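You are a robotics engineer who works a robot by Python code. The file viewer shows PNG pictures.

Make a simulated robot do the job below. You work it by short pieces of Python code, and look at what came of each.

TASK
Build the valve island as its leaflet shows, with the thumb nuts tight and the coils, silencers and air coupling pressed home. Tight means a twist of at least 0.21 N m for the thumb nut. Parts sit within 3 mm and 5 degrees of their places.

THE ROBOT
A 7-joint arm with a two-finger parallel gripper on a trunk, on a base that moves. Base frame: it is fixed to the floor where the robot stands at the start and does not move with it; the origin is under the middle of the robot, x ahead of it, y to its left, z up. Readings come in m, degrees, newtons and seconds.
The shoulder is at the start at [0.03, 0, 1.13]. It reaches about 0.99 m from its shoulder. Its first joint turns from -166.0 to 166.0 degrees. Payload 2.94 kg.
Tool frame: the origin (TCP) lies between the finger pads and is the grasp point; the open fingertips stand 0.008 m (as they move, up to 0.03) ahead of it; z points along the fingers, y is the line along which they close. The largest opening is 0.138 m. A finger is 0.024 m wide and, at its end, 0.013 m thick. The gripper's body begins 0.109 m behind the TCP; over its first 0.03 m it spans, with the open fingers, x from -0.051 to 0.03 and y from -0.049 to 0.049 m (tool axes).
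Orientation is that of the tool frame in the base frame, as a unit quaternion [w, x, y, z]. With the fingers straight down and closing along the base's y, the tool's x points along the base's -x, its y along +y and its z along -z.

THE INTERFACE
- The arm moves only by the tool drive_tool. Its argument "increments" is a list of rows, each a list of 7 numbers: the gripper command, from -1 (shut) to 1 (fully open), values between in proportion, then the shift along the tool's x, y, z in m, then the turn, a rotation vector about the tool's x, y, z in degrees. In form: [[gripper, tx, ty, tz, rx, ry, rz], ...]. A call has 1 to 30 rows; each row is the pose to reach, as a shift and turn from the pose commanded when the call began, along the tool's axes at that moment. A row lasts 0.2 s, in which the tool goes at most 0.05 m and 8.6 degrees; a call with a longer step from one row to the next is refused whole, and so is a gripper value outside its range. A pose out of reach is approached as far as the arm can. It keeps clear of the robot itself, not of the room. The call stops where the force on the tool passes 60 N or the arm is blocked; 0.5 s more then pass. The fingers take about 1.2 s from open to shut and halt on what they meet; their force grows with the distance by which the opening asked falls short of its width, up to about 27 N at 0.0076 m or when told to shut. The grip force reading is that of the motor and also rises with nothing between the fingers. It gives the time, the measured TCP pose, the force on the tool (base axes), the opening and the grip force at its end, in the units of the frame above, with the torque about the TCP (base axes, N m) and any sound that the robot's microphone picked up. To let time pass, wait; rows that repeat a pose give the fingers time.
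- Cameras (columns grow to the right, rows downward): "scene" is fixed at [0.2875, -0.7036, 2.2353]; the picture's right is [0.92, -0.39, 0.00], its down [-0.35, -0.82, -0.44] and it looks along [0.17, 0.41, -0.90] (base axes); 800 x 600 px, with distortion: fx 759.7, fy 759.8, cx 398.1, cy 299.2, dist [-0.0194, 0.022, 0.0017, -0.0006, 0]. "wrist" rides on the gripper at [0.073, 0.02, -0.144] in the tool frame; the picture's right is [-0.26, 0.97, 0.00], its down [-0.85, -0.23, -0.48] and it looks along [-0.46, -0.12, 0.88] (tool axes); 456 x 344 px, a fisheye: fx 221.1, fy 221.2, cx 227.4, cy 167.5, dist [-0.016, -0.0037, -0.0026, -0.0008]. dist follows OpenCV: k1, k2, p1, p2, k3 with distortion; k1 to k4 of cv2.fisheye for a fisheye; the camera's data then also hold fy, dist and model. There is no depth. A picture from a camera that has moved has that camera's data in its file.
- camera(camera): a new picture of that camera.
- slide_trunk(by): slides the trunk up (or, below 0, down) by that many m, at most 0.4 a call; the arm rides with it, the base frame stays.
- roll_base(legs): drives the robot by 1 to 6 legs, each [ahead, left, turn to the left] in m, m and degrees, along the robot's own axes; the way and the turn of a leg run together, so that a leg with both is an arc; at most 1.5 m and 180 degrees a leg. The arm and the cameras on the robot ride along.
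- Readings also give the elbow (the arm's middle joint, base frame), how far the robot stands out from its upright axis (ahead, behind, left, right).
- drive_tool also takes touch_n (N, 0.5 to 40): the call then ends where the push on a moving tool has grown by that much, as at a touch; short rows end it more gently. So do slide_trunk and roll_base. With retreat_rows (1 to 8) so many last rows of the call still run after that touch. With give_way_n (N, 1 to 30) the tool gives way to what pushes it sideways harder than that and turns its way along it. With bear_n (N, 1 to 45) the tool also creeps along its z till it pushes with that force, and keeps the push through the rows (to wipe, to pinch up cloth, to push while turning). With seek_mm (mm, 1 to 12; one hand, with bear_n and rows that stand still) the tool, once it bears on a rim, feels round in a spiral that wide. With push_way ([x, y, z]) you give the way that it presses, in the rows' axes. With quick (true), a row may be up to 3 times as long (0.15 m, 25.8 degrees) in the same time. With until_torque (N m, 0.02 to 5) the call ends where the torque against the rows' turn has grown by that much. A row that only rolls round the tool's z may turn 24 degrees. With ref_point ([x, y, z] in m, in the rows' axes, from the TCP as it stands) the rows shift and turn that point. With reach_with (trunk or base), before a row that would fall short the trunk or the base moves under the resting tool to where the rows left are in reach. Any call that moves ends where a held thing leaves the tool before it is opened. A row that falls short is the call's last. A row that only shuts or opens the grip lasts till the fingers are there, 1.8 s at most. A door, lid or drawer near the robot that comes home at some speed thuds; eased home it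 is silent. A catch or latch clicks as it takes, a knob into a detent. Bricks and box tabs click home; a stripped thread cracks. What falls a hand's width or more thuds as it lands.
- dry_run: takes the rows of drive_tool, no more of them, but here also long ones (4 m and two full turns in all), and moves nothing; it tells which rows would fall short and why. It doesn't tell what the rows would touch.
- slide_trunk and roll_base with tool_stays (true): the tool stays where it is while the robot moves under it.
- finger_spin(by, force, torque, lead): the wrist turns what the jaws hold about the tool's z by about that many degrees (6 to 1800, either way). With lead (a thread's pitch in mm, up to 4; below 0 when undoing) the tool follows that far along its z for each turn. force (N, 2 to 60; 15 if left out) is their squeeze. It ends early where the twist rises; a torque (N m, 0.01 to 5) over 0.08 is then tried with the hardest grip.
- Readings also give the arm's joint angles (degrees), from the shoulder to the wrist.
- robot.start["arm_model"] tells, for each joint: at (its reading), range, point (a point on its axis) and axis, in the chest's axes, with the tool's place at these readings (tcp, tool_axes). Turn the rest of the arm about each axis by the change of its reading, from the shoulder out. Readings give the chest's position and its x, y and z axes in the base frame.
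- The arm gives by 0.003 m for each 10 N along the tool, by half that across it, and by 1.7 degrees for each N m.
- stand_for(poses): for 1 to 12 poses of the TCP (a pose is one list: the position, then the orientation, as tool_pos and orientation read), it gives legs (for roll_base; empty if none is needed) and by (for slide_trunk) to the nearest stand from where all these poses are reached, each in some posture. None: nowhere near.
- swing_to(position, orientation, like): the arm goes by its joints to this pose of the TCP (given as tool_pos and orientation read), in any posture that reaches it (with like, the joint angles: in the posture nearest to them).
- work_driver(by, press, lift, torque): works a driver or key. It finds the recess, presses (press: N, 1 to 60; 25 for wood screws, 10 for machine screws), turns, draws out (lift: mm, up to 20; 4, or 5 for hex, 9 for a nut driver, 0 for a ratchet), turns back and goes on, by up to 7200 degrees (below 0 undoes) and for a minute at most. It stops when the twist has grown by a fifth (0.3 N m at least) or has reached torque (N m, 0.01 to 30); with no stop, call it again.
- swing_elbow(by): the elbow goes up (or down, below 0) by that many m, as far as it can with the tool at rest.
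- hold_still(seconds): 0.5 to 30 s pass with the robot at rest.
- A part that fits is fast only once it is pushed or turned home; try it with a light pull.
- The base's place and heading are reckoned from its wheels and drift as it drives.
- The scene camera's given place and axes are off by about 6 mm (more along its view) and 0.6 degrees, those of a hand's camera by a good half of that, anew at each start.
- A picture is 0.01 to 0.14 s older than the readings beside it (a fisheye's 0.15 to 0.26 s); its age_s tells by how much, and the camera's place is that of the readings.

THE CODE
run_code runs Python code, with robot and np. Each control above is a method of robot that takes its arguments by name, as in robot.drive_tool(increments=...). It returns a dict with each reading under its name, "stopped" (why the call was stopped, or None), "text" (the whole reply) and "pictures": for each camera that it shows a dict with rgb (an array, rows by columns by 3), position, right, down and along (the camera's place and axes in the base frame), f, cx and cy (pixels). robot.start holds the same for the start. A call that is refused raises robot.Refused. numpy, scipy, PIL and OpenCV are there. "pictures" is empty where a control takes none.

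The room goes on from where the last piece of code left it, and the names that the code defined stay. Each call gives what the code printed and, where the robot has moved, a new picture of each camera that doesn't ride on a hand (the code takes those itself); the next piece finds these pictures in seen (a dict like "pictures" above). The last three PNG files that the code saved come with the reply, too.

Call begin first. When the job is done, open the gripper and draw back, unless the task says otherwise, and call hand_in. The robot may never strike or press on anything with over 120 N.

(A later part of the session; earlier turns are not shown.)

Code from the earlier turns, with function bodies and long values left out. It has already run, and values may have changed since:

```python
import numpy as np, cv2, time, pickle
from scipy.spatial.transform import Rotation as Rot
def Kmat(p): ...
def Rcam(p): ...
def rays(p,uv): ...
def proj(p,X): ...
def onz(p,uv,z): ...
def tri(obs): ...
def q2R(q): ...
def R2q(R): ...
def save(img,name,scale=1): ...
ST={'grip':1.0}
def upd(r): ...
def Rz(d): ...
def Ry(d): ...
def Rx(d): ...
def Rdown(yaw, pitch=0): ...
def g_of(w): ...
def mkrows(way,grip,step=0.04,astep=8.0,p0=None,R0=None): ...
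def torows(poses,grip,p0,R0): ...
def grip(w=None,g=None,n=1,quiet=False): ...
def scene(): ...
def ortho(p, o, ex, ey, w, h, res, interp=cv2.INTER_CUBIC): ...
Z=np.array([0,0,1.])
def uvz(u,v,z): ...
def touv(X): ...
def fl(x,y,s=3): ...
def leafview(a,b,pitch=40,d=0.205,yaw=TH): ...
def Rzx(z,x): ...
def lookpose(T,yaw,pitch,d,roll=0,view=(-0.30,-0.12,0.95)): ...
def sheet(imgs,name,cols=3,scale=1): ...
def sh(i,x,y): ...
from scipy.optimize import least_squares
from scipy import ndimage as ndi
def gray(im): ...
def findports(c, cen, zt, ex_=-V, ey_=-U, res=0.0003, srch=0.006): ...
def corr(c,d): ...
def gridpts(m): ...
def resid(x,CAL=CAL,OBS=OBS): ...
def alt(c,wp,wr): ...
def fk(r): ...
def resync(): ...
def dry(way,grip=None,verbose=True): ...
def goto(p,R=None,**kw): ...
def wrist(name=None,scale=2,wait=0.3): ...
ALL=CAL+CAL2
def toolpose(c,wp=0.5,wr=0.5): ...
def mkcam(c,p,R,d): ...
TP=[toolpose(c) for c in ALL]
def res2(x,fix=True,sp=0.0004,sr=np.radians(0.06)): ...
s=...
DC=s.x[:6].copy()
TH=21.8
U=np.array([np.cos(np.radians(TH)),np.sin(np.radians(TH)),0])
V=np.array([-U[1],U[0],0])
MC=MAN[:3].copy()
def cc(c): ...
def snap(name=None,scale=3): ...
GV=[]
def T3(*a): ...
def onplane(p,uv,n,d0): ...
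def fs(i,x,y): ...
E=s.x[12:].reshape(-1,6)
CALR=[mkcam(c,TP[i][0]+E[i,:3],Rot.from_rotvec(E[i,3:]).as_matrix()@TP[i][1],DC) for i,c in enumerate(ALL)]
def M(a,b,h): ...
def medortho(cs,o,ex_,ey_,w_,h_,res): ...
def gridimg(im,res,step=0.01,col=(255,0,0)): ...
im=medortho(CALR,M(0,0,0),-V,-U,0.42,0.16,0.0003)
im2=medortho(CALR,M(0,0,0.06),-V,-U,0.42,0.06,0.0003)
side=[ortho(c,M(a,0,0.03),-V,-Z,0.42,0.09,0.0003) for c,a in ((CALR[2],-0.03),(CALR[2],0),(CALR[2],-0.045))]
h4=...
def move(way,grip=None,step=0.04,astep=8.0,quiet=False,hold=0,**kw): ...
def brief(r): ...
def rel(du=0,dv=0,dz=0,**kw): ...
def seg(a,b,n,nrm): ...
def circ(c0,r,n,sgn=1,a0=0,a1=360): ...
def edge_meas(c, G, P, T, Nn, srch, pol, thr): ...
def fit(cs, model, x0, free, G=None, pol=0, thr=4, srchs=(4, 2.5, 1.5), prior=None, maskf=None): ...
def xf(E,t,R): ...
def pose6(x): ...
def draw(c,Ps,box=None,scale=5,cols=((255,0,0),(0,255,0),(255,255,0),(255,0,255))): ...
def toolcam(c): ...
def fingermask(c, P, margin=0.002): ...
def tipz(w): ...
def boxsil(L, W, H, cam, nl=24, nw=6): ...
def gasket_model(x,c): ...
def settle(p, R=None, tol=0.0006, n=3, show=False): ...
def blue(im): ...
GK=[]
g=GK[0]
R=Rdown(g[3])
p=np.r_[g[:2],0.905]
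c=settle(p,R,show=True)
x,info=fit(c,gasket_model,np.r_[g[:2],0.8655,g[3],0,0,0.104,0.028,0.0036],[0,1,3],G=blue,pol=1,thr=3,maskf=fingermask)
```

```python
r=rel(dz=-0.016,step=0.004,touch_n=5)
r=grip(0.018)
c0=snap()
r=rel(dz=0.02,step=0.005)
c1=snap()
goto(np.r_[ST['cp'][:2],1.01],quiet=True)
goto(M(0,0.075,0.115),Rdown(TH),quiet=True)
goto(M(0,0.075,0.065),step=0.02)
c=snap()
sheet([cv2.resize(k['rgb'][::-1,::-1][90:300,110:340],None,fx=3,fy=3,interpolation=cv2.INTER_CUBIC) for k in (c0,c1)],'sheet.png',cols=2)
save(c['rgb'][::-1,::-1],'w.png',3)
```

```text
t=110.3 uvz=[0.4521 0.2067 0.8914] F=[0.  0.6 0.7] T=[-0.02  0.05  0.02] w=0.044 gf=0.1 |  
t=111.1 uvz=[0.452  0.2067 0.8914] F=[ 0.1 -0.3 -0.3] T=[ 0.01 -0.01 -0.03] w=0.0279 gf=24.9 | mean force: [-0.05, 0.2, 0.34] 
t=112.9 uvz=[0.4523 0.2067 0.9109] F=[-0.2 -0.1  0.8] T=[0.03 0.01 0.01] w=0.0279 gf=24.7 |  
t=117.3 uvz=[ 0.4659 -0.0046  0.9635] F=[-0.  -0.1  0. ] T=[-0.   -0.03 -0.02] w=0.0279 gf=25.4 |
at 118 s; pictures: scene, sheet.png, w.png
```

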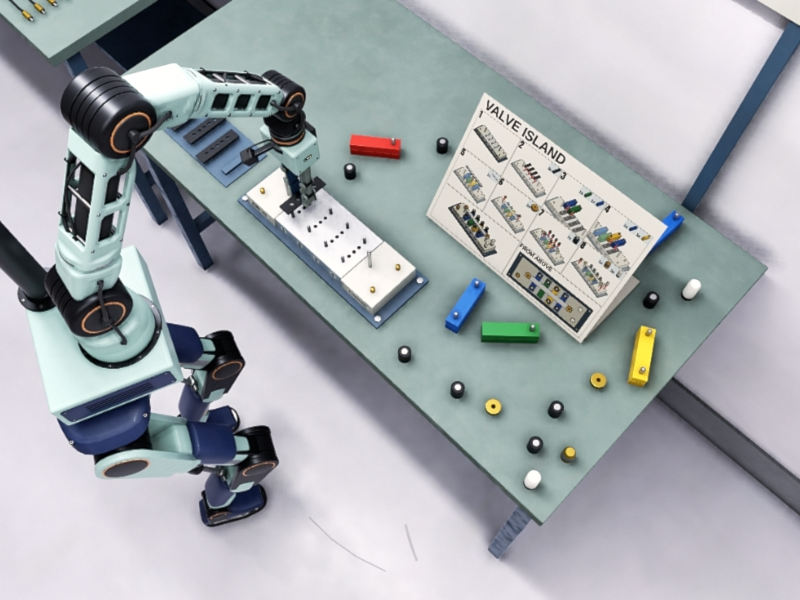

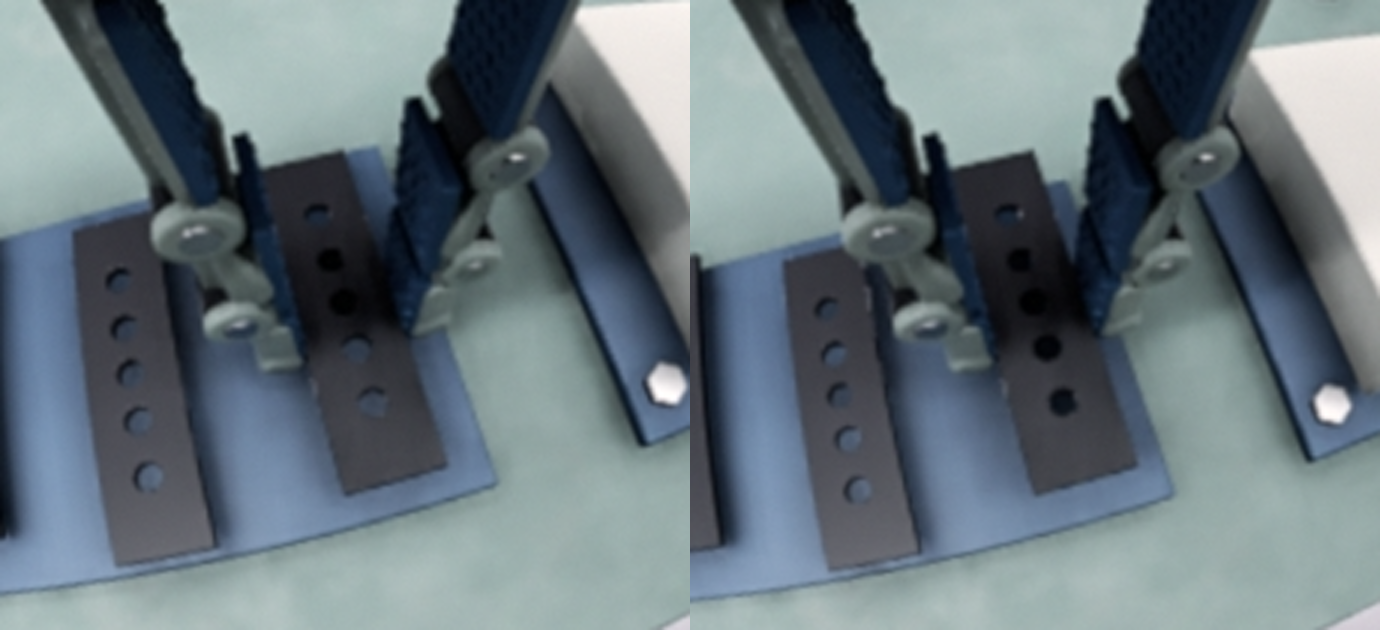

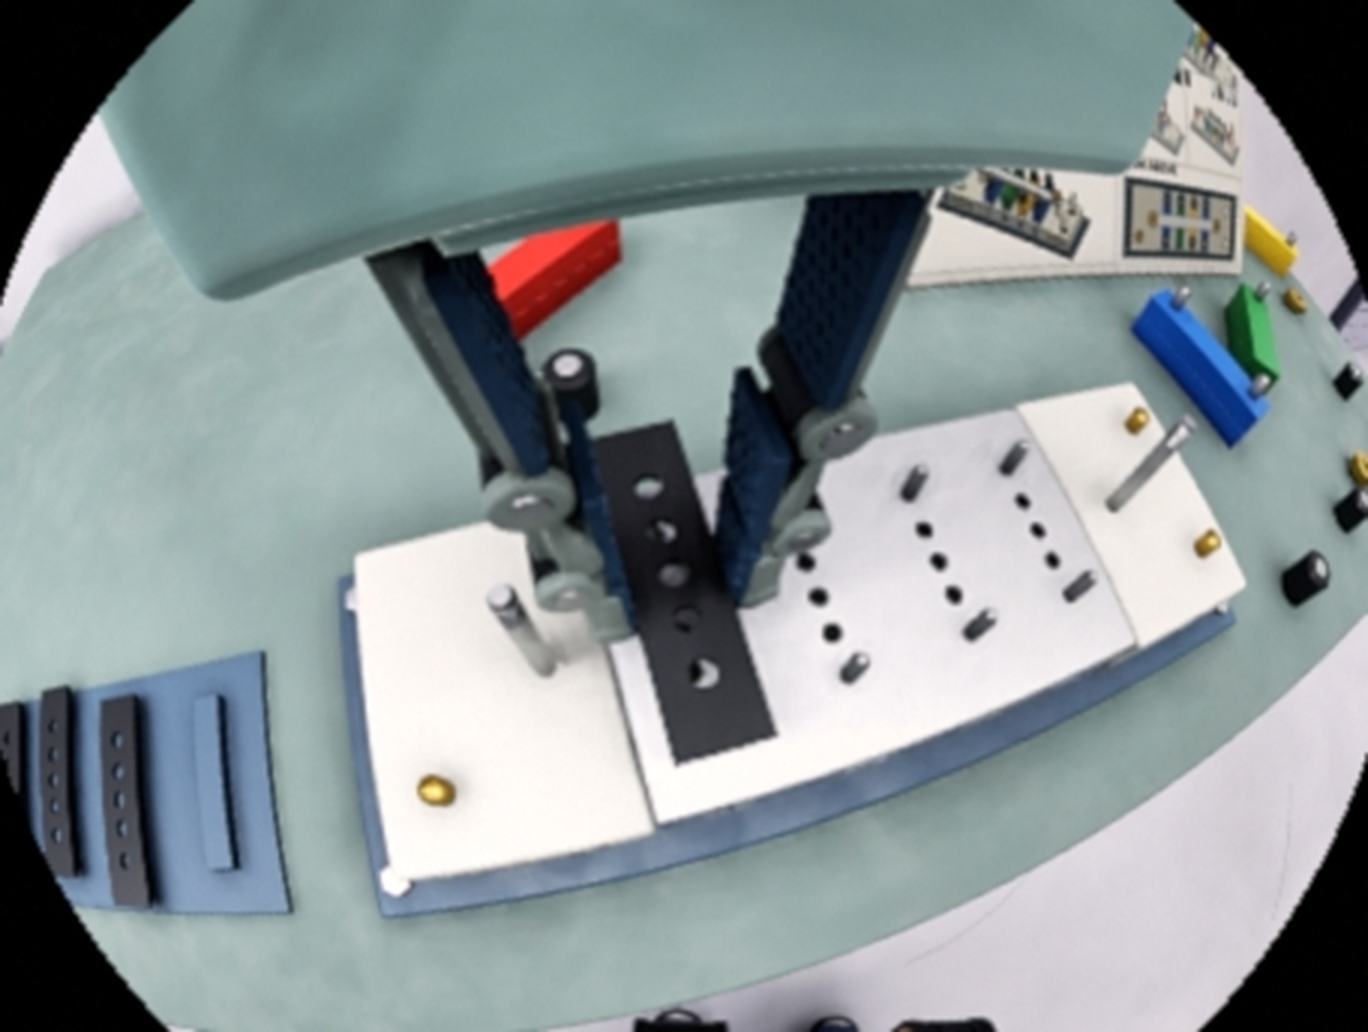

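```python
MD=dict(L=0.189,W=0.0615,Wc=0.06,r=0.003)
PORTS=[1,1,1,1]
def man_edges(d):
    L,W,Wc,r=d; E=[]
    for s_ in (1,-1):
        E.append(seg([-W*.85,s_*L,0],[W*.85,s_*L,0],16,[0,s_,0]))
        for t_ in (1,-1): E.append(seg([t_*W,s_*0.106,0],[t_*W,s_*0.183,0],12,[t_,0,0]))
        E.append(seg([s_*Wc,-0.094,0],[s_*Wc,0.094,0],24,[s_,0,0]))
    for i,b in enumerate((0.075,0.025,-0.025,-0.075)):
        if PORTS[i]:
            for a in (-0.014,0,0.014): E.append(circ([a,b,0],r,8,-1))
    return np.vstack(E)
def man_model(x,c):
    t,R=pose6(x); return xf(man_edges(x[6:10]),t,R)
xm,info=fit(CALR[:25:2],man_model,np.r_[MC,TH,0,0,0.189,0.0615,0.06,0.003],[0,1,2,3,6,7,8,9],pol=-1,thr=6,maskf=fingermask,srchs=(2.5,1.5))
print(xm,touv(xm[:3]-MC)*1000,info['n'],info['mad']); MDIM=xm[6:10].copy()
def boxhide(c,P,t,R,lo,hi):
    Q=(P-t)@R; o=(np.array(c['position'])-t)@R; d=Q-o
    t0=(np.array(lo)-o)/d; t1=(np.array(hi)-o)/d; tn=np.minimum(t0,t1).max(1); tf=np.maximum(t0,t1).min(1)
    return (tn<tf)&(tn<1.0)&(tf>0)
OCC=[]   # boxes (lo,hi) in manifold frame that hide things
for b in (0.122,-0.122): OCC.append(([-0.006,b-0.006,0],[0.006,b+0.006,0.064]))
for b in (0.075,0.025,-0.025,-0.075):
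    for a in (-0.03,0.03): OCC.append(([a-0.004,b-0.004,0],[a+0.004,b+0.004,0.019]))
def manfit(c,held=None,free=(0,1,2,3),srchs=(4,2.5,1.5)):
    def mk(c,P):
        v=fingermask(c,P)
        for lo,hi in OCC: v&=~boxhide(c,P,MC,Rz(TH),lo,hi)
        if held is not None: v&=~boxhide(c,P,c['P'],c['Rt'],*held)
        return v
    x0=np.r_[MC,TH,0,0,MDIM]
    x,info=fit(c,man_model,x0,free,pol=-1,thr=6,maskf=mk,srchs=srchs,prior={0:0.002,1:0.002,2:0.0005,3:0.3})
    return x,info
def fixcam(c,x):
    # move the picture's pose so that the manifold lies at MC,TH
    Q=Rz(TH-x[3]); return mkcam(c,MC+Q@(c['P']-x[:3]),Q@c['Rt'],DC)
HG=([-0.056,-0.017,0.02],[0.056,0.017,0.031])
x,info=manfit(c,HG); print(touv(x[:3]-MC)*1000,x[3],info['n'],info['mad'])
cf=fixcam(c,x)
def gfit(c,zt_,free=(0,1,3),x0=None):
    x0=np.r_[c['P']+c['Rt']@[0,0,zt_],TH,0,0,0.104,0.028,0.0037] if x0 is None else x0
    return fit(c,gasket_model,x0,free,pol=1,thr=6,maskf=lambda c,P:fingermask(c,P,0.001))
for fr in ((0,1,3),(0,1,2,3),(0,1,2,3,4),(0,1,2,3,4,6,7,8)):
    xg,ig=gfit(cf,c0['P'][2]-0.8655,fr); print(cf['Rt'].T@(xg[:3]-cf['P'])*1000,touv(xg[:3]-M(0,0.075,0))*1000,xg[3:],ig['n'],ig['mad'])
save(draw(cf,[man_model(np.r_[MC,TH,0,0,MDIM],cf),gasket_model(xg,cf)],scale=4),'o0.png')
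```

```text
[ 0.4612  0.0969  0.8947 21.797   0.      0.      0.1892  0.0617  0.0593  0.0031] [-0.0368  0.0075 -0.4122] 2583 0.15171060471627537
[ 0.0287 -0.3297  0.4366] 21.864346921417397 168 0.1666391984192384
[-2.5628 -0.2287 25.5512] [ 4.3864  1.3155 42.0122] [21.9724  0.      0.      0.104   0.028   0.0037] 73 0.2922874212871367
[-2.9952 -0.326  26.5356] [ 4.8148  1.2104 41.0269] [21.8522  0.      0.      0.104   0.028   0.0037] 73 0.23239467180024143
[-3.3114 -0.4999 27.9247] [ 5.1253  1.0257 39.6378] [21.9921 -1.5864  0.      0.104   0.028   0.0037] 73 0.15975691982377185
[-2.581  -0.3381 25.9504] [ 4.4029  1.2031 41.6138] [21.7735 -0.672   0.      0.1033  0.0275  0.004 ] 73 0.12769049327663629
at 118 s; pictures: o0.png
```

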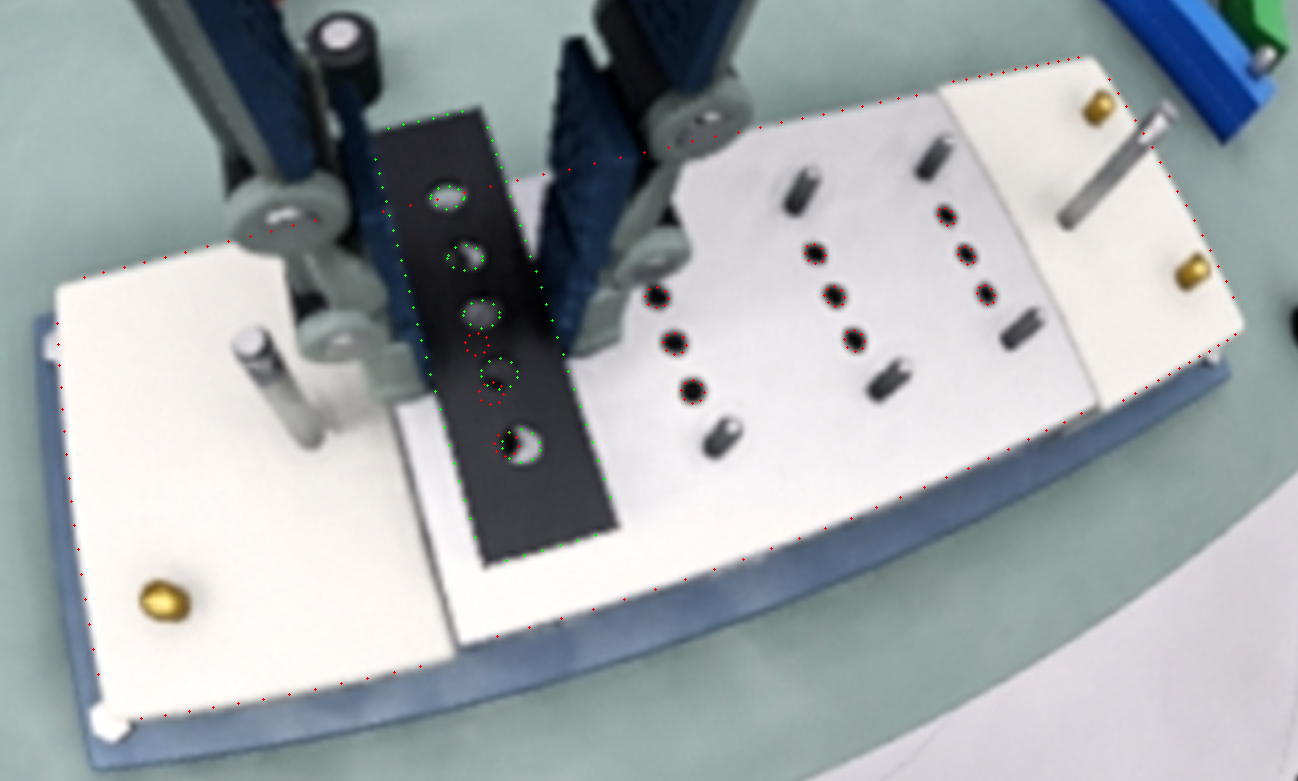

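```python
def yawof(R): return np.degrees(np.arctan2(-R[1,0],-R[0,0]))
def servo(T,pt,Rdes,held,tol=0.00035,ztol=0.001,n=6,gain=0.8,show=True,loc=None):
    # bring tool-frame point pt to world point T, tool orientation to Rdes, by the manifold seen in the wrist picture
    for i in range(n):
        c=snap(); x,info=(loc or manfit)(c,held); cf=fixcam(c,x)
        e=np.array(T)-(cf['P']+cf['Rt']@pt); er=Rot.from_matrix(Rdes@cf['Rt'].T).as_rotvec()
        if show: print(' e',(touv(e)*1000).round(2),'rot',np.degrees(touv(er)).round(2),'fit',(touv(x[:3]-MC)*1000).round(1),info['n'],round(info['mad'],2))
        done=np.hypot(*e[:2])<tol and abs(e[2])<ztol and np.degrees(np.linalg.norm(er[:2]))<0.5 and abs(np.degrees(er[2]))<0.3
        if done or i==n-1: break
        er=er*np.array([0.6,0.6,0.8]) if (np.degrees(np.linalg.norm(er))>0.2) else er*0
        Rn=Rot.from_rotvec(er).as_matrix()@ST['cR']
        goto(ST['cp']+e*gain+(ST['cR']-Rn)@pt,Rn,quiet=True,step=0.01)
    ST['e']=e
    return cf
pt=np.array([-0.0026,-0.0003,0.0258])
cf=servo(M(0,0.075,0.027),pt,Rdown(TH),HG,gain=0.9)
save(draw(cf,[man_model(np.r_[MC,TH,0,0,MDIM],cf)],box=(110,20,340,230)),'o0.png')
```

```text
e [ -4.57  -1.23 -14.92] rot [ 0.44 -0.23  0.05] fit [-0.1 -0.3  0.3] 169 0.18
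 e [-0.61  1.55 -0.96] rot [0.07 0.08 0.04] fit [-0.2  0.7 -0.2] 164 0.19
 e [-0.42 -0.13 -0.73] rot [0.04 0.09 0.02] fit [-0.1 -0.  -1.2] 167 0.18
 e [0.46 0.54 0.12] rot [0.03 0.1  0.04] fit [-0.2  0.5 -0. ] 162 0.15
 e [ 1.1  -0.2   0.33] rot [0.08 0.07 0.03] fit [-0.  -1.2  0.2] 164 0.19
 e [-0.37 -0.08  0.58] rot [0.07 0.1  0.04] fit [-0.2 -0.3  0.9] 165 0.18
at 123 s; pictures: scene, o0.png
```

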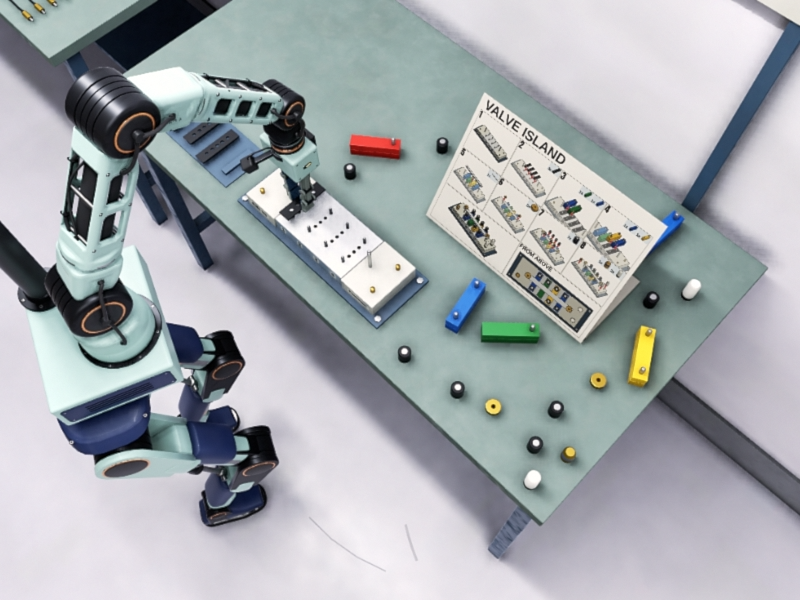

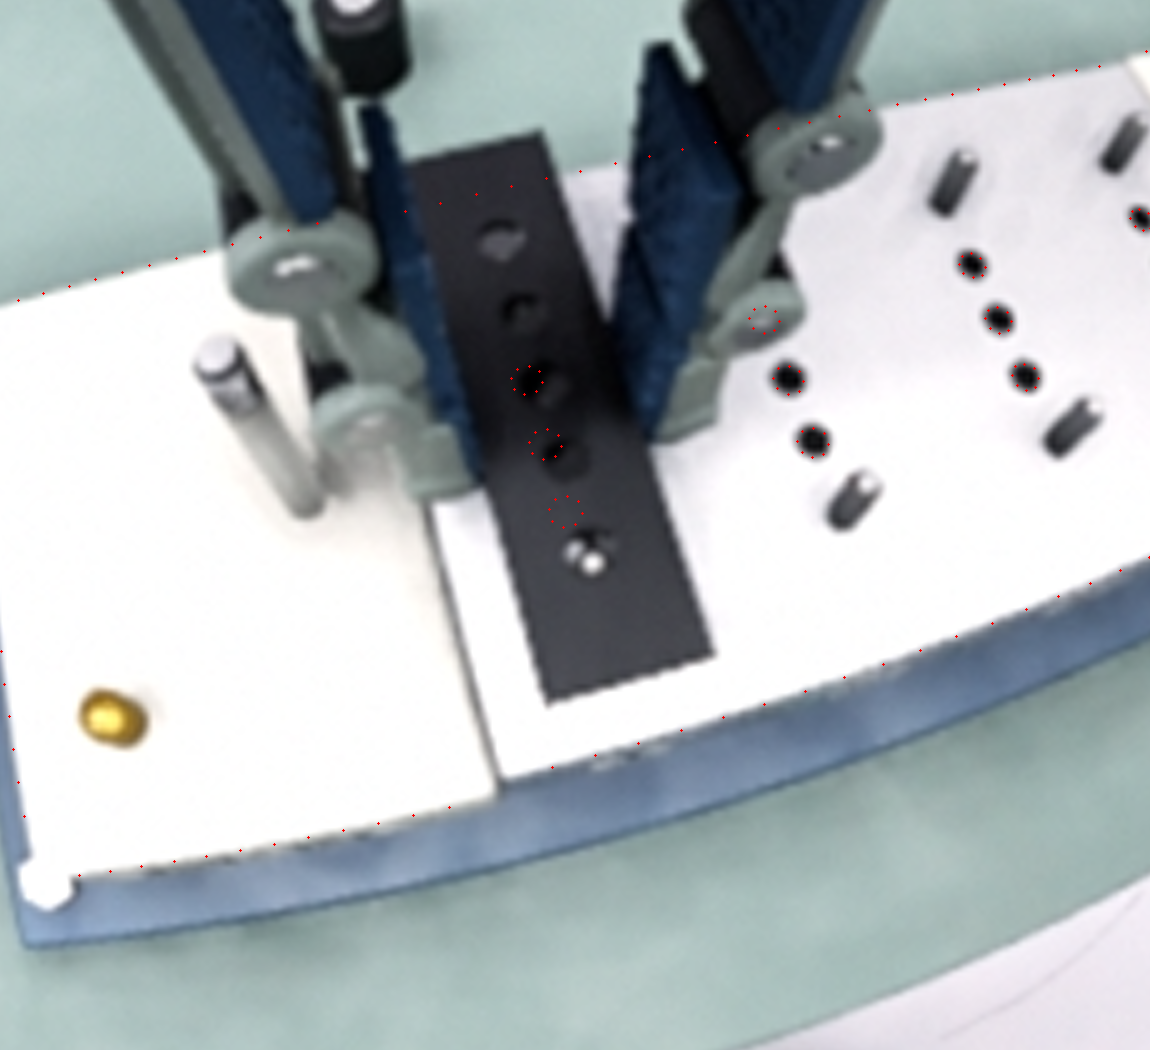

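```python
def where(held,pt,T):
    c=snap(); x,info=manfit(c,held); cf=fixcam(c,x); d=touv(cf['P']+cf['Rt']@pt-T)*1000
    print(' part-target mm',d.round(2),'yaw',round(yawof(cf['Rt'])-TH,2),'F',touv(np.array(ST['r']['mean force'])).round(1) if 'mean force' in ST['r'] else '',info['n']); return cf,d
r=rel(dz=-0.027,step=0.001,touch_n=3)
cf,d=where(HG,pt,M(0,0.075,0))
save(draw(cf,[man_model(np.r_[MC,TH,0,0,MDIM],cf)],box=(110,20,340,230)),'o0.png')
```

```text
t=128.9 uvz=[ 0.4628 -0.0058  0.9245] F=[ 0.4 -0.1 -0.1] T=[-0.01  0.    0.02] w=0.0279 gf=24.7 | stopped in row 25: TOUCH 
 part-target mm [ 0.74 -0.62  3.72] yaw -0.03 F [-0.   0.1  0.3] 158
at 129 s; pictures: scene, o0.png
```

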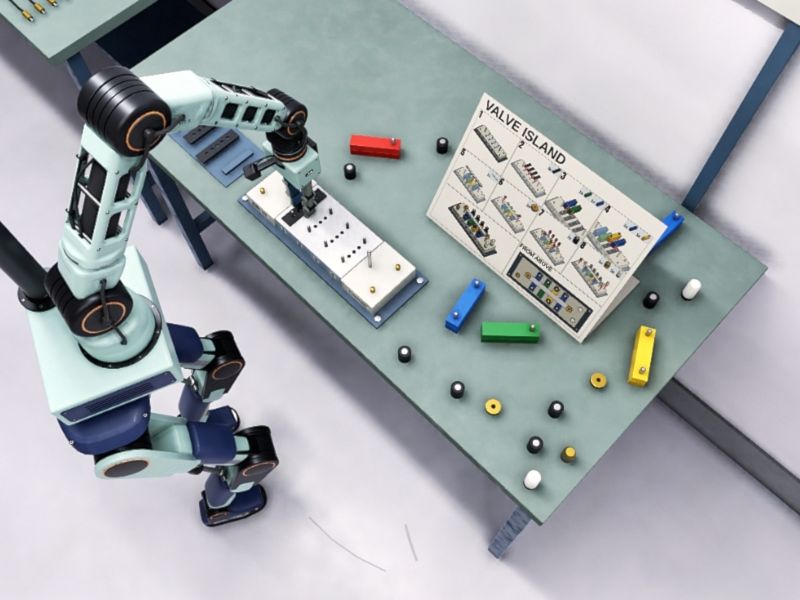

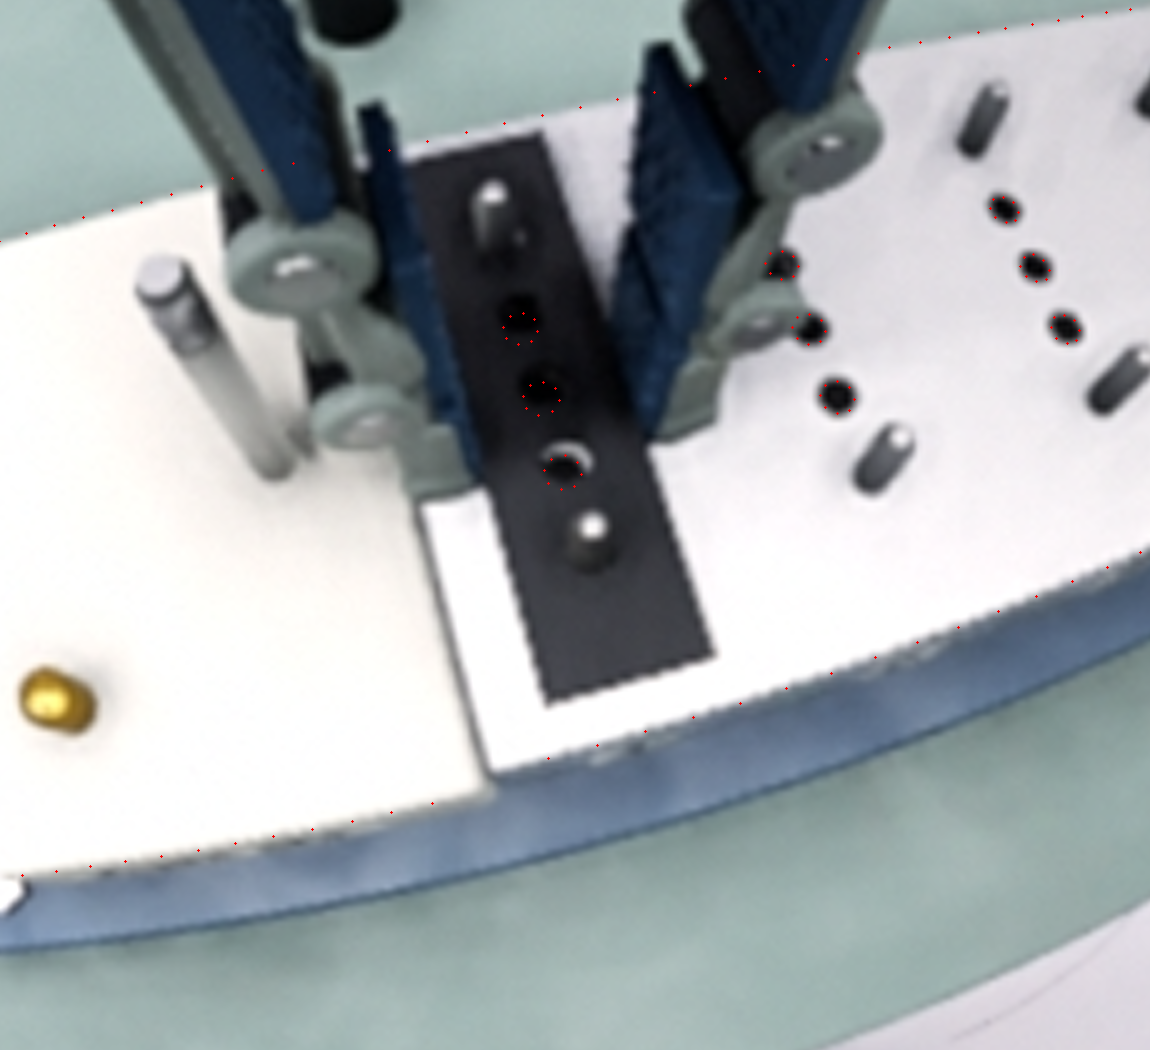

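```python
def release(w_,up=0.08):
    grip(w_,quiet=True); rel(dz=0.012,step=0.004,quiet=True); rel(dz=up-0.012,step=0.03,quiet=True)
release(0.034,0.09); PORTS[0]=0
OCC.append(([-0.054,0.075-0.016,0],[0.054,0.075+0.016,0.004]))
def pick_gasket(g):
    grip(0.044,quiet=True)
    R=Rdown(g[3]); p=np.r_[g[:2],0.903]
    move([(np.r_[ST['cp'][:2],1.01],None),(np.r_[g[:2],1.01],R),(np.r_[g[:2],0.93],R)],quiet=True); goto(p,R,step=0.015,quiet=True)
    c=settle(p,R,tol=0.001,n=2)
    c=snap()
    x,info=fit(c,gasket_model,np.r_[g[:2],0.8655,g[3],0,0,0.104,0.028,0.0036],[0,1,3],G=blue,pol=1,thr=3,maskf=fingermask)
    q=c['Rt'].T@(x[:3]-c['P']); print('gasket in tool',q*1000,x[3],info['n'],info['mad'])
    assert abs(q[0])<0.004 and abs(q[1])<0.003
    r=goto(ST['cp']+c['Rt']@[q[0]*.7,q[1]*.7,q[2]-0.0235],step=0.004,touch_n=5); assert not ST['bad']
    r=grip(0.018); assert 0.026<r['gripper_width']<0.03
    c0=snap(); rel(dz=0.02,step=0.005,quiet=True)
    goto(np.r_[ST['cp'][:2],1.01],quiet=True)
    return c0['P'][2]-0.8655
def hover_gasket(b,zt_):
    goto(M(0,b,0.115),Rdown(TH),quiet=True); goto(M(0,b,0.065),step=0.02,quiet=True)
    c=snap(); x,info=manfit(c,HG); cf=fixcam(c,x)
    xg,ig=fit(cf,gasket_model,np.r_[cf['P']+cf['Rt']@[0,0,zt_],TH,0,0,0.1033,0.0275,0.004],(0,1,2,3,4),pol=1,thr=6,maskf=lambda c,P:fingermask(c,P,0.001),prior={2:0.001,4:1.0})
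    pt=cf['Rt'].T@(xg[:3]-cf['P']); dy=xg[3]-yawof(cf['Rt']); print('pt',pt*1000,'dyaw',dy,'pitch',xg[4],ig['n'],ig['mad'])
    save(draw(cf,[gasket_model(xg,cf)],box=(110,20,340,230),scale=4),'o0.png')
    cf=servo(M(0,b,0.026),pt,Rdown(TH-dy),HG,tol=0.0005,ztol=0.002,gain=0.8)
    return pt
zt_=pick_gasket(GK[1]); pt=hover_gasket(0.025,zt_)
```

```text
gasket in tool [-1.0185  0.1471 37.1129] 21.604494379430314 70 0.1684353277036147
t=140.2 uvz=[0.4487 0.2703 0.8914] F=[-0.3 -0.7 -0.6] T=[ 0.02  0.   -0.04] w=0.0442 gf=0.0 |  
t=141.0 uvz=[0.4488 0.2703 0.8914] F=[-0.7  0.4  0. ] T=[-0.01  0.03  0.  ] w=0.0281 gf=24.3 | mean force: [-0.1, 0.09, 0.31] 
pt [ 1.0753 -0.2181 24.7025] dyaw -0.04410737528454334 pitch -0.06685705527285983 78 0.09025498929149928
 e [  0.62   2.92 -15.44] rot [0.03 0.05 0.14] fit [ 0.1  0.1 -0.1] 141 0.21
 e [-0.08 -0.43 -2.44] rot [0.03 0.05 0.15] fit [-0.8  1.4 -0.4] 142 0.22
 e [-0.11 -0.56 -0.96] rot [0.07 0.05 0.17] fit [-0.1 -0.7 -0.1] 142 0.22
 e [-0.2  -0.54  0.57] rot [0.05 0.02 0.15] fit [ 0.1  0.4 -0.1] 142 0.24
 e [-0.23 -0.44  0.66] rot [0.05 0.03 0.14] fit [0.1 0.6 0.1] 142 0.23
at 152 s; pictures: scene, o0.png
```

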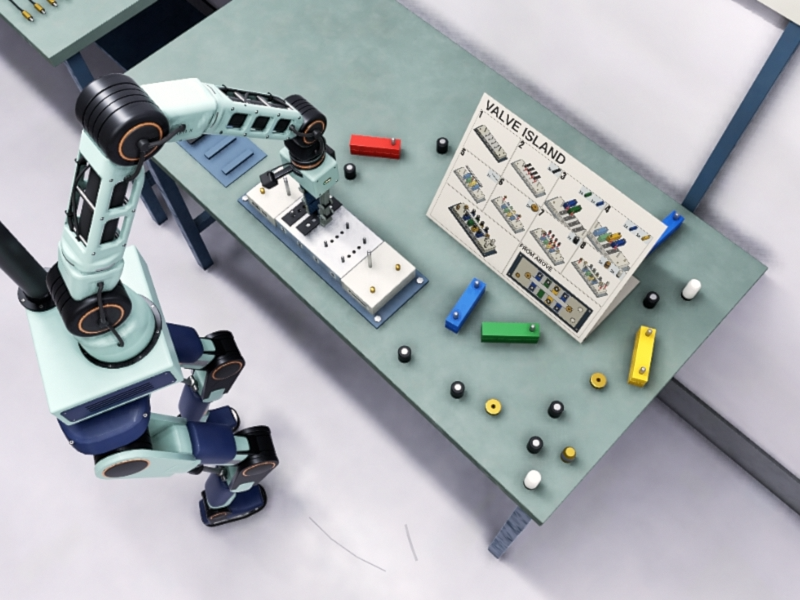

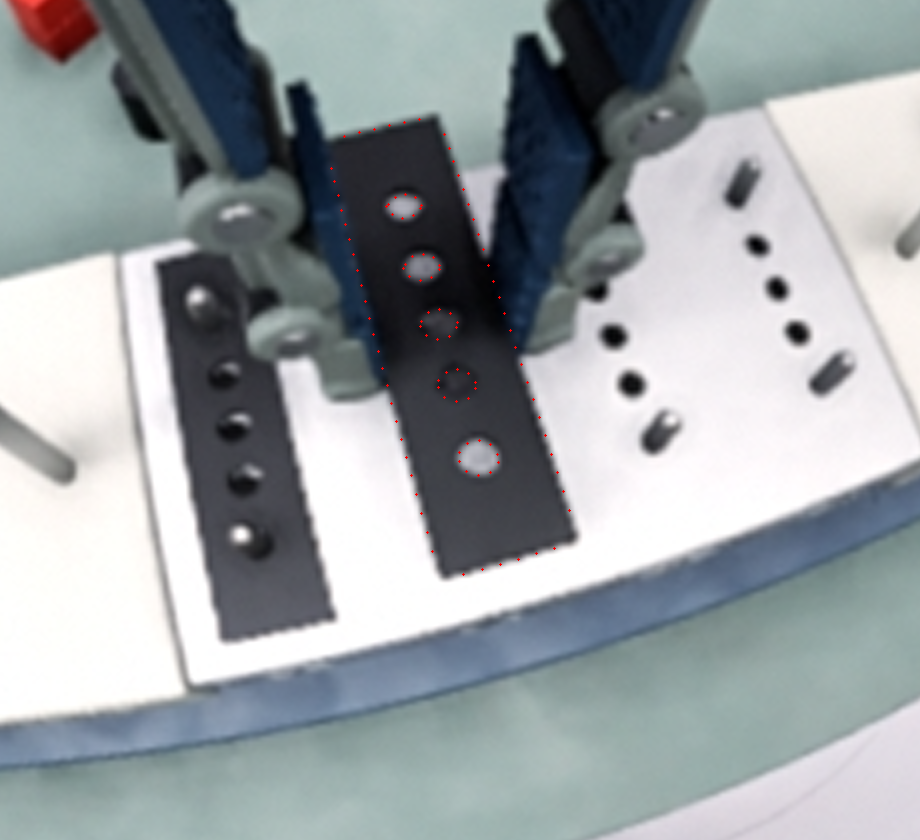

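```python
BS=(0.075,0.025,-0.025,-0.075)
def lower_gasket(i,pt):
    b=BS[i]
    r=rel(dz=-0.027,step=0.001,touch_n=3)
    cf,d=where(HG,pt,M(0,b,0))
    save(draw(cf,[man_model(np.r_[MC,TH,0,0,MDIM],cf)],box=(110,20,340,230),scale=4),f'g{i}.png')
    assert d[2]<8.5
    release(0.034,0.09); PORTS[i]=0; OCC.append(([-0.054,b-0.016,0],[0.054,b+0.016,0.004]))
lower_gasket(1,pt)
zt_=pick_gasket(GK[2]); pt=hover_gasket(BS[2],zt_)
assert np.hypot(*ST['e'][:2])<0.0008
lower_gasket(2,pt)
```

```text
t=154.5 uvz=[ 0.4664 -0.0547  0.9399] F=[ 0.9  0.3 -0.4] T=[-0.03 -0.01  0.03] w=0.0281 gf=24.1 | stopped in row 9: TOUCH 
 part-target mm [ 0.55  0.64 20.62] yaw -0.09 F [-0.1 -0.3 -0.1] 142
Traceback (most recent call last):
  File "code35", line 10, in <module>
    lower_gasket(1,pt)
    ~~~~~~~~~~~~^^^^^^
  File "code35", line 8, in lower_gasket
    assert d[2]<8.5
           ^^^^^^^^
AssertionError
at 155 s; pictures: scene, g1.png
```

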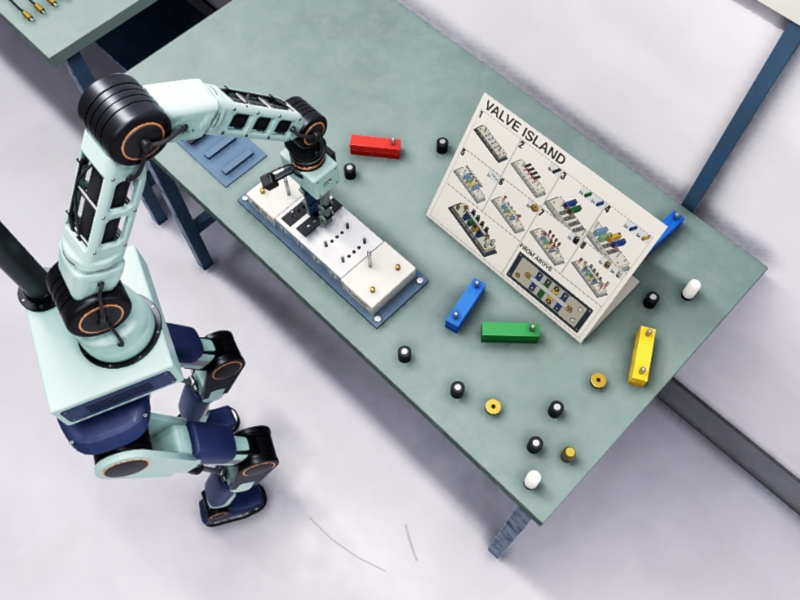

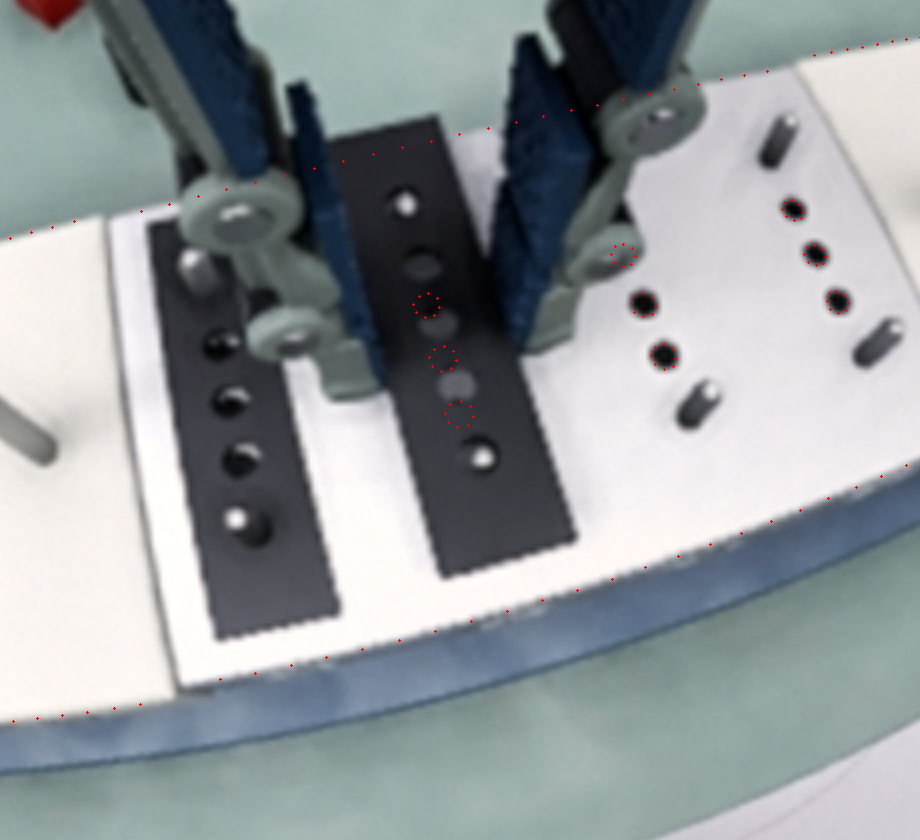

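```python
rel(-0.0004,-0.0008,0,quiet=True)
cf,d=where(HG,pt,M(0,0.025,0))
r=rel(dz=-0.021,step=0.001,touch_n=5)
cf,d=where(HG,pt,M(0,0.025,0))
save(draw(cf,[man_model(np.r_[MC,TH,0,0,MDIM],cf)],box=(110,20,340,230),scale=4),f'g1.png')
```

```text
part-target mm [ 0.05  0.74 20.55] yaw -0.08 F [-0.4 -0.5 -0.1] 141
t=160.7 uvz=[ 0.4657 -0.0544  0.9247] F=[-0.1  1.1  0.2] T=[ 0.03 -0.01  0.  ] w=0.0281 gf=24.1 | stopped in row 20: TOUCH 
 part-target mm [0.27 0.47 5.18] yaw -0.1 F [0.2 0.1 0.4] 138
at 161 s; pictures: scene, g1.png
```

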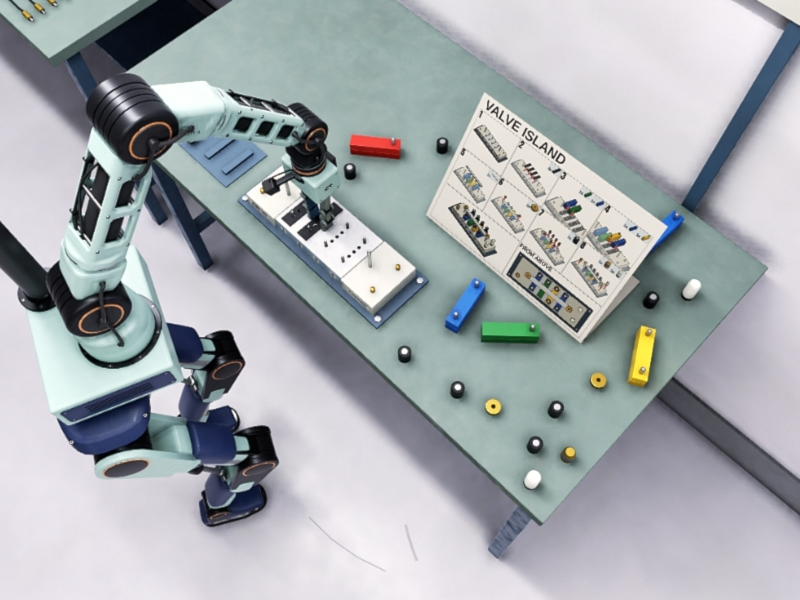

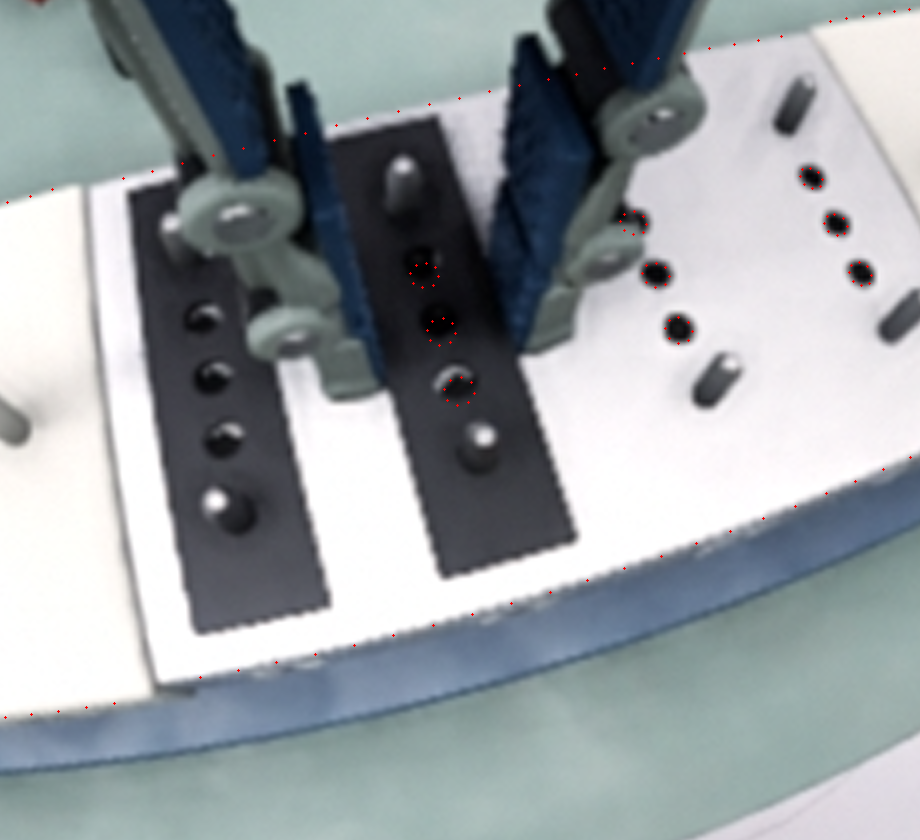

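```python
def done_gasket(i):
    b=BS[i]; release(0.034,0.09); PORTS[i]=0; OCC.append(([-0.054,b-0.016,0],[0.054,b+0.016,0.004]))
done_gasket(1)
def lower_gasket(i,pt):
    b=BS[i]; h=26
    for k in range(4):
        r=rel(dz=-(h+1)/1000,step=0.001,touch_n=5)
        cf,d=where(HG,pt,M(0,b,0)); h=d[2]
        if h<8.5: break
        rel(-d[0]/1000,-d[1]/1000,0,quiet=True)
    save(draw(cf,[man_model(np.r_[MC,TH,0,0,MDIM],cf)],box=(110,20,340,230),scale=4),f'g{i}.png')
    assert h<8.5
    done_gasket(i)
zt_=pick_gasket(GK[2]); pt=hover_gasket(BS[2],zt_)
assert np.hypot(*ST['e'][:2])<0.001
lower_gasket(2,pt)
```

```text
gasket in tool [-0.3122  0.8292 38.3295] 21.900372243697994 70 0.25549225367748857
t=172.1 uvz=[0.4626 0.33   0.8881] F=[-0.4 -0.3 -0.1] T=[ 0.02  0.03 -0.01] w=0.0441 gf=0.0 |  
t=172.9 uvz=[0.4626 0.33   0.888 ] F=[ 0.  -0.4 -1.2] T=[-0.   -0.03  0.02] w=0.0279 gf=23.2 | mean force: [-0.23, 0.19, -0.08] 
pt [ 1.4594 -0.1681 21.5391] dyaw -0.1457139090386903 pitch -0.09765807733619165 71 0.08653297460097281
 e [  1.69   0.25 -15.85] rot [0.14 0.14 0.22] fit [ 0.1 -0.2 -0.9] 119 0.16
 e [-0.53  0.09 -3.97] rot [0.1  0.14 0.19] fit [0.2 0.1 0.2] 120 0.22
 e [ 0.18  0.97 -1.46] rot [ 0.44 -0.23 -0.34] fit [-0.9  0.4 -0.4] 120 0.17
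 e [-0.55  0.17  0.04] rot [-0.32 -0.19  0.15] fit [-0.5 -0.3 -0.8] 120 0.21
 e [-0.58 -0.5  -0.42] rot [0.13 0.11 0.22] fit [-0.  -1.  -0.7] 119 0.18
 e [ 0.04 -0.86  0.73] rot [ 0.05  0.13 -0.35] fit [ 0.  -0.1 -0.3] 115 0.23
t=190.7 uvz=[ 0.4661 -0.1063  0.9234] F=[-0.3 -0.1  0.4] T=[ 0.03  0.03 -0.01] w=0.0279 gf=23.3 | stopped in row 21: TOUCH 
 part-target mm [0.41 0.28 8.55] yaw 0.42 F [-1.3 -0.3  0. ] 108
t=192.9 uvz=[ 0.4659 -0.1065  0.9234] F=[ 0.  -0.4  0. ] T=[0.01 0.01 0.02] w=0.0279 gf=22.9 | stopped in row 4: TOUCH 
 part-target mm [ 0.33 -0.3   8.35] yaw 0.5 F [ 0.2 -0.1  0.1] 110
at 196 s; pictures: scene, o0.png, g2.png
```

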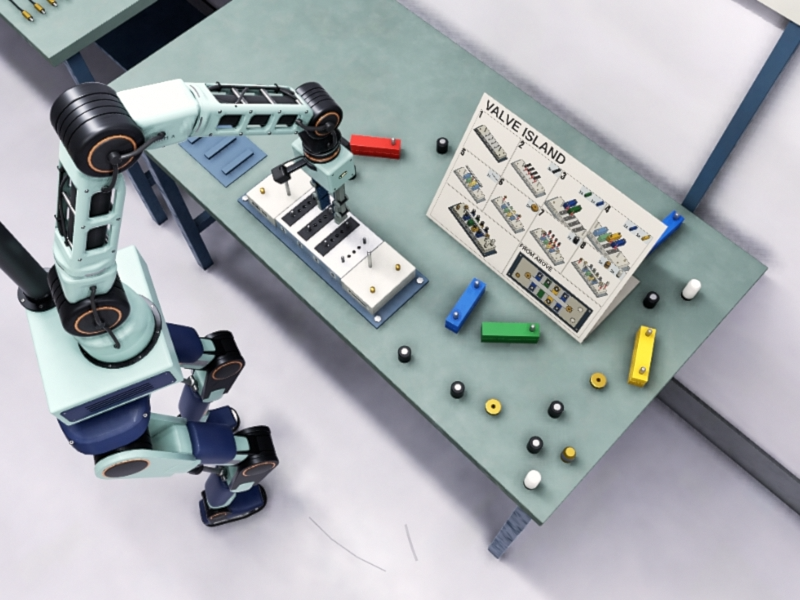

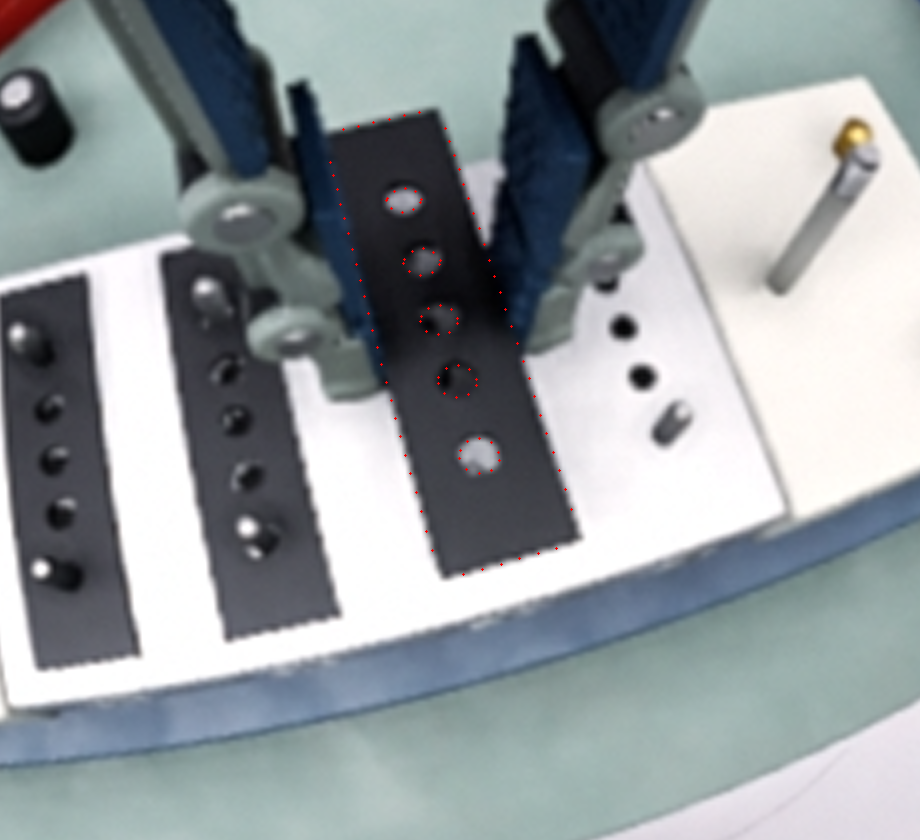

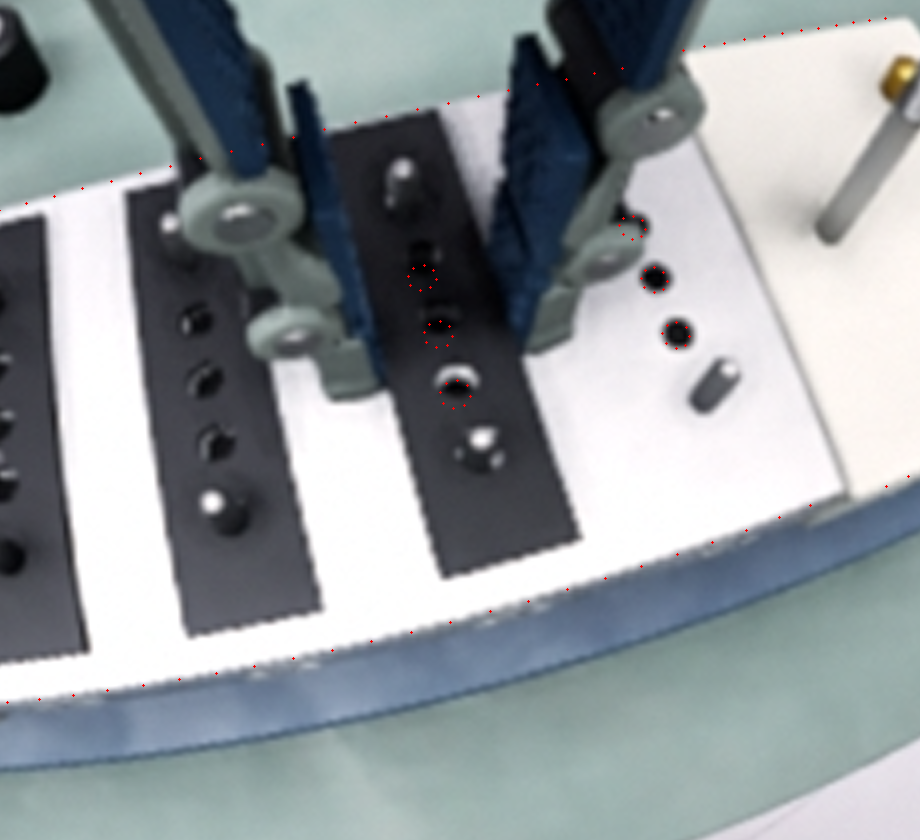

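```python
zt_=pick_gasket(GK[3]); pt=hover_gasket(BS[3],zt_)
assert np.hypot(*ST['e'][:2])<0.001
lower_gasket(3,pt)
grip(g=1,quiet=True)
tp,R=lookpose(MC,TH,20,0.27); goto(tp,R,quiet=True)
c=snap('w.png')
x,info=manfit(c); cf=fixcam(c,x)
for b in BS:
    xg,ig=fit(cf,gasket_model,np.r_[M(0,b,0.003),TH,0,0,0.1033,0.0275,0.004],(0,1,2,3,4),pol=1,thr=6,maskf=fingermask); print(touv(xg[:3]-M(0,b,0))*1000,xg[3:5],ig['n'],ig['mad'])
```

```text
gasket in tool [ 0.0687  0.4806 38.2262] 21.71596896294498 74 0.17677429120691984
t=205.1 uvz=[0.4591 0.3877 0.8879] F=[ 0.3 -0.  -0.1] T=[ 0.02 -0.02 -0.04] w=0.0438 gf=0.1 |  
t=205.9 uvz=[0.4593 0.3873 0.8896] F=[ 0.4 -1.1  2.8] T=[-0.01 -0.1  -0.02] w=0.0281 gf=24.6 | mean force: [-0.14, -0.39, 0.46] 
pt [ 0.4718 -0.2267 24.3868] dyaw -0.03597041122882061 pitch -0.31000870998337365 77 0.0930026129950121
 e [ -2.39   0.15 -15.07] rot [ 0.33  0.22 -0.26] fit [-0.   1.4  0.7] 96 0.12
 e [-0.49  0.37 -3.78] rot [ 0.07 -0.13  0.29] fit [ 0.  -0.5  0.7] 94 0.1
 e [ 0.58 -0.82 -1.19] rot [ 0.11 -0.22 -0.11] fit [ 0.7 -0.2 -1.2] 94 0.14
 e [ 0.52  0.89 -0.05] rot [ 0.11 -0.17 -0.07] fit [ 0.6  0.5 -0.4] 93 0.14
 e [ 0.33 -0.62  0.21] rot [-0.3   0.17  0.4 ] fit [ 0.5  1.  -0.6] 94 0.14
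 e [0.8  0.19 0.2 ] rot [-0.3   0.14 -0.19] fit [ 0.4 -0.2  0. ] 94 0.1
t=224.5 uvz=[ 0.4649 -0.1565  0.9246] F=[1.  0.4 0.2] T=[ 0.01 -0.01 -0.06] w=0.0281 gf=24.9 | stopped in row 25: TOUCH 
 part-target mm [-0.32 -0.59  5.32] yaw 0.17 F [ 1.2 -0.6  0.2] 84
[ 2.2587 -0.5944  2.2926] [21.7154 -0.4796] 81 0.10947527106785024
[ 1.3347 -0.1735  3.1382] [21.7057 -0.1325] 73 0.09739350495920424
[ 1.2169 -0.5588  3.5589] [22.2792 -0.1083] 70 0.07888272523539062
[ 0.1837 -0.3986  3.5974] [21.8665  0.1211] 69 0.07369922063237451
at 231 s; pictures: scene, o0.png, g3.png, w.png
```

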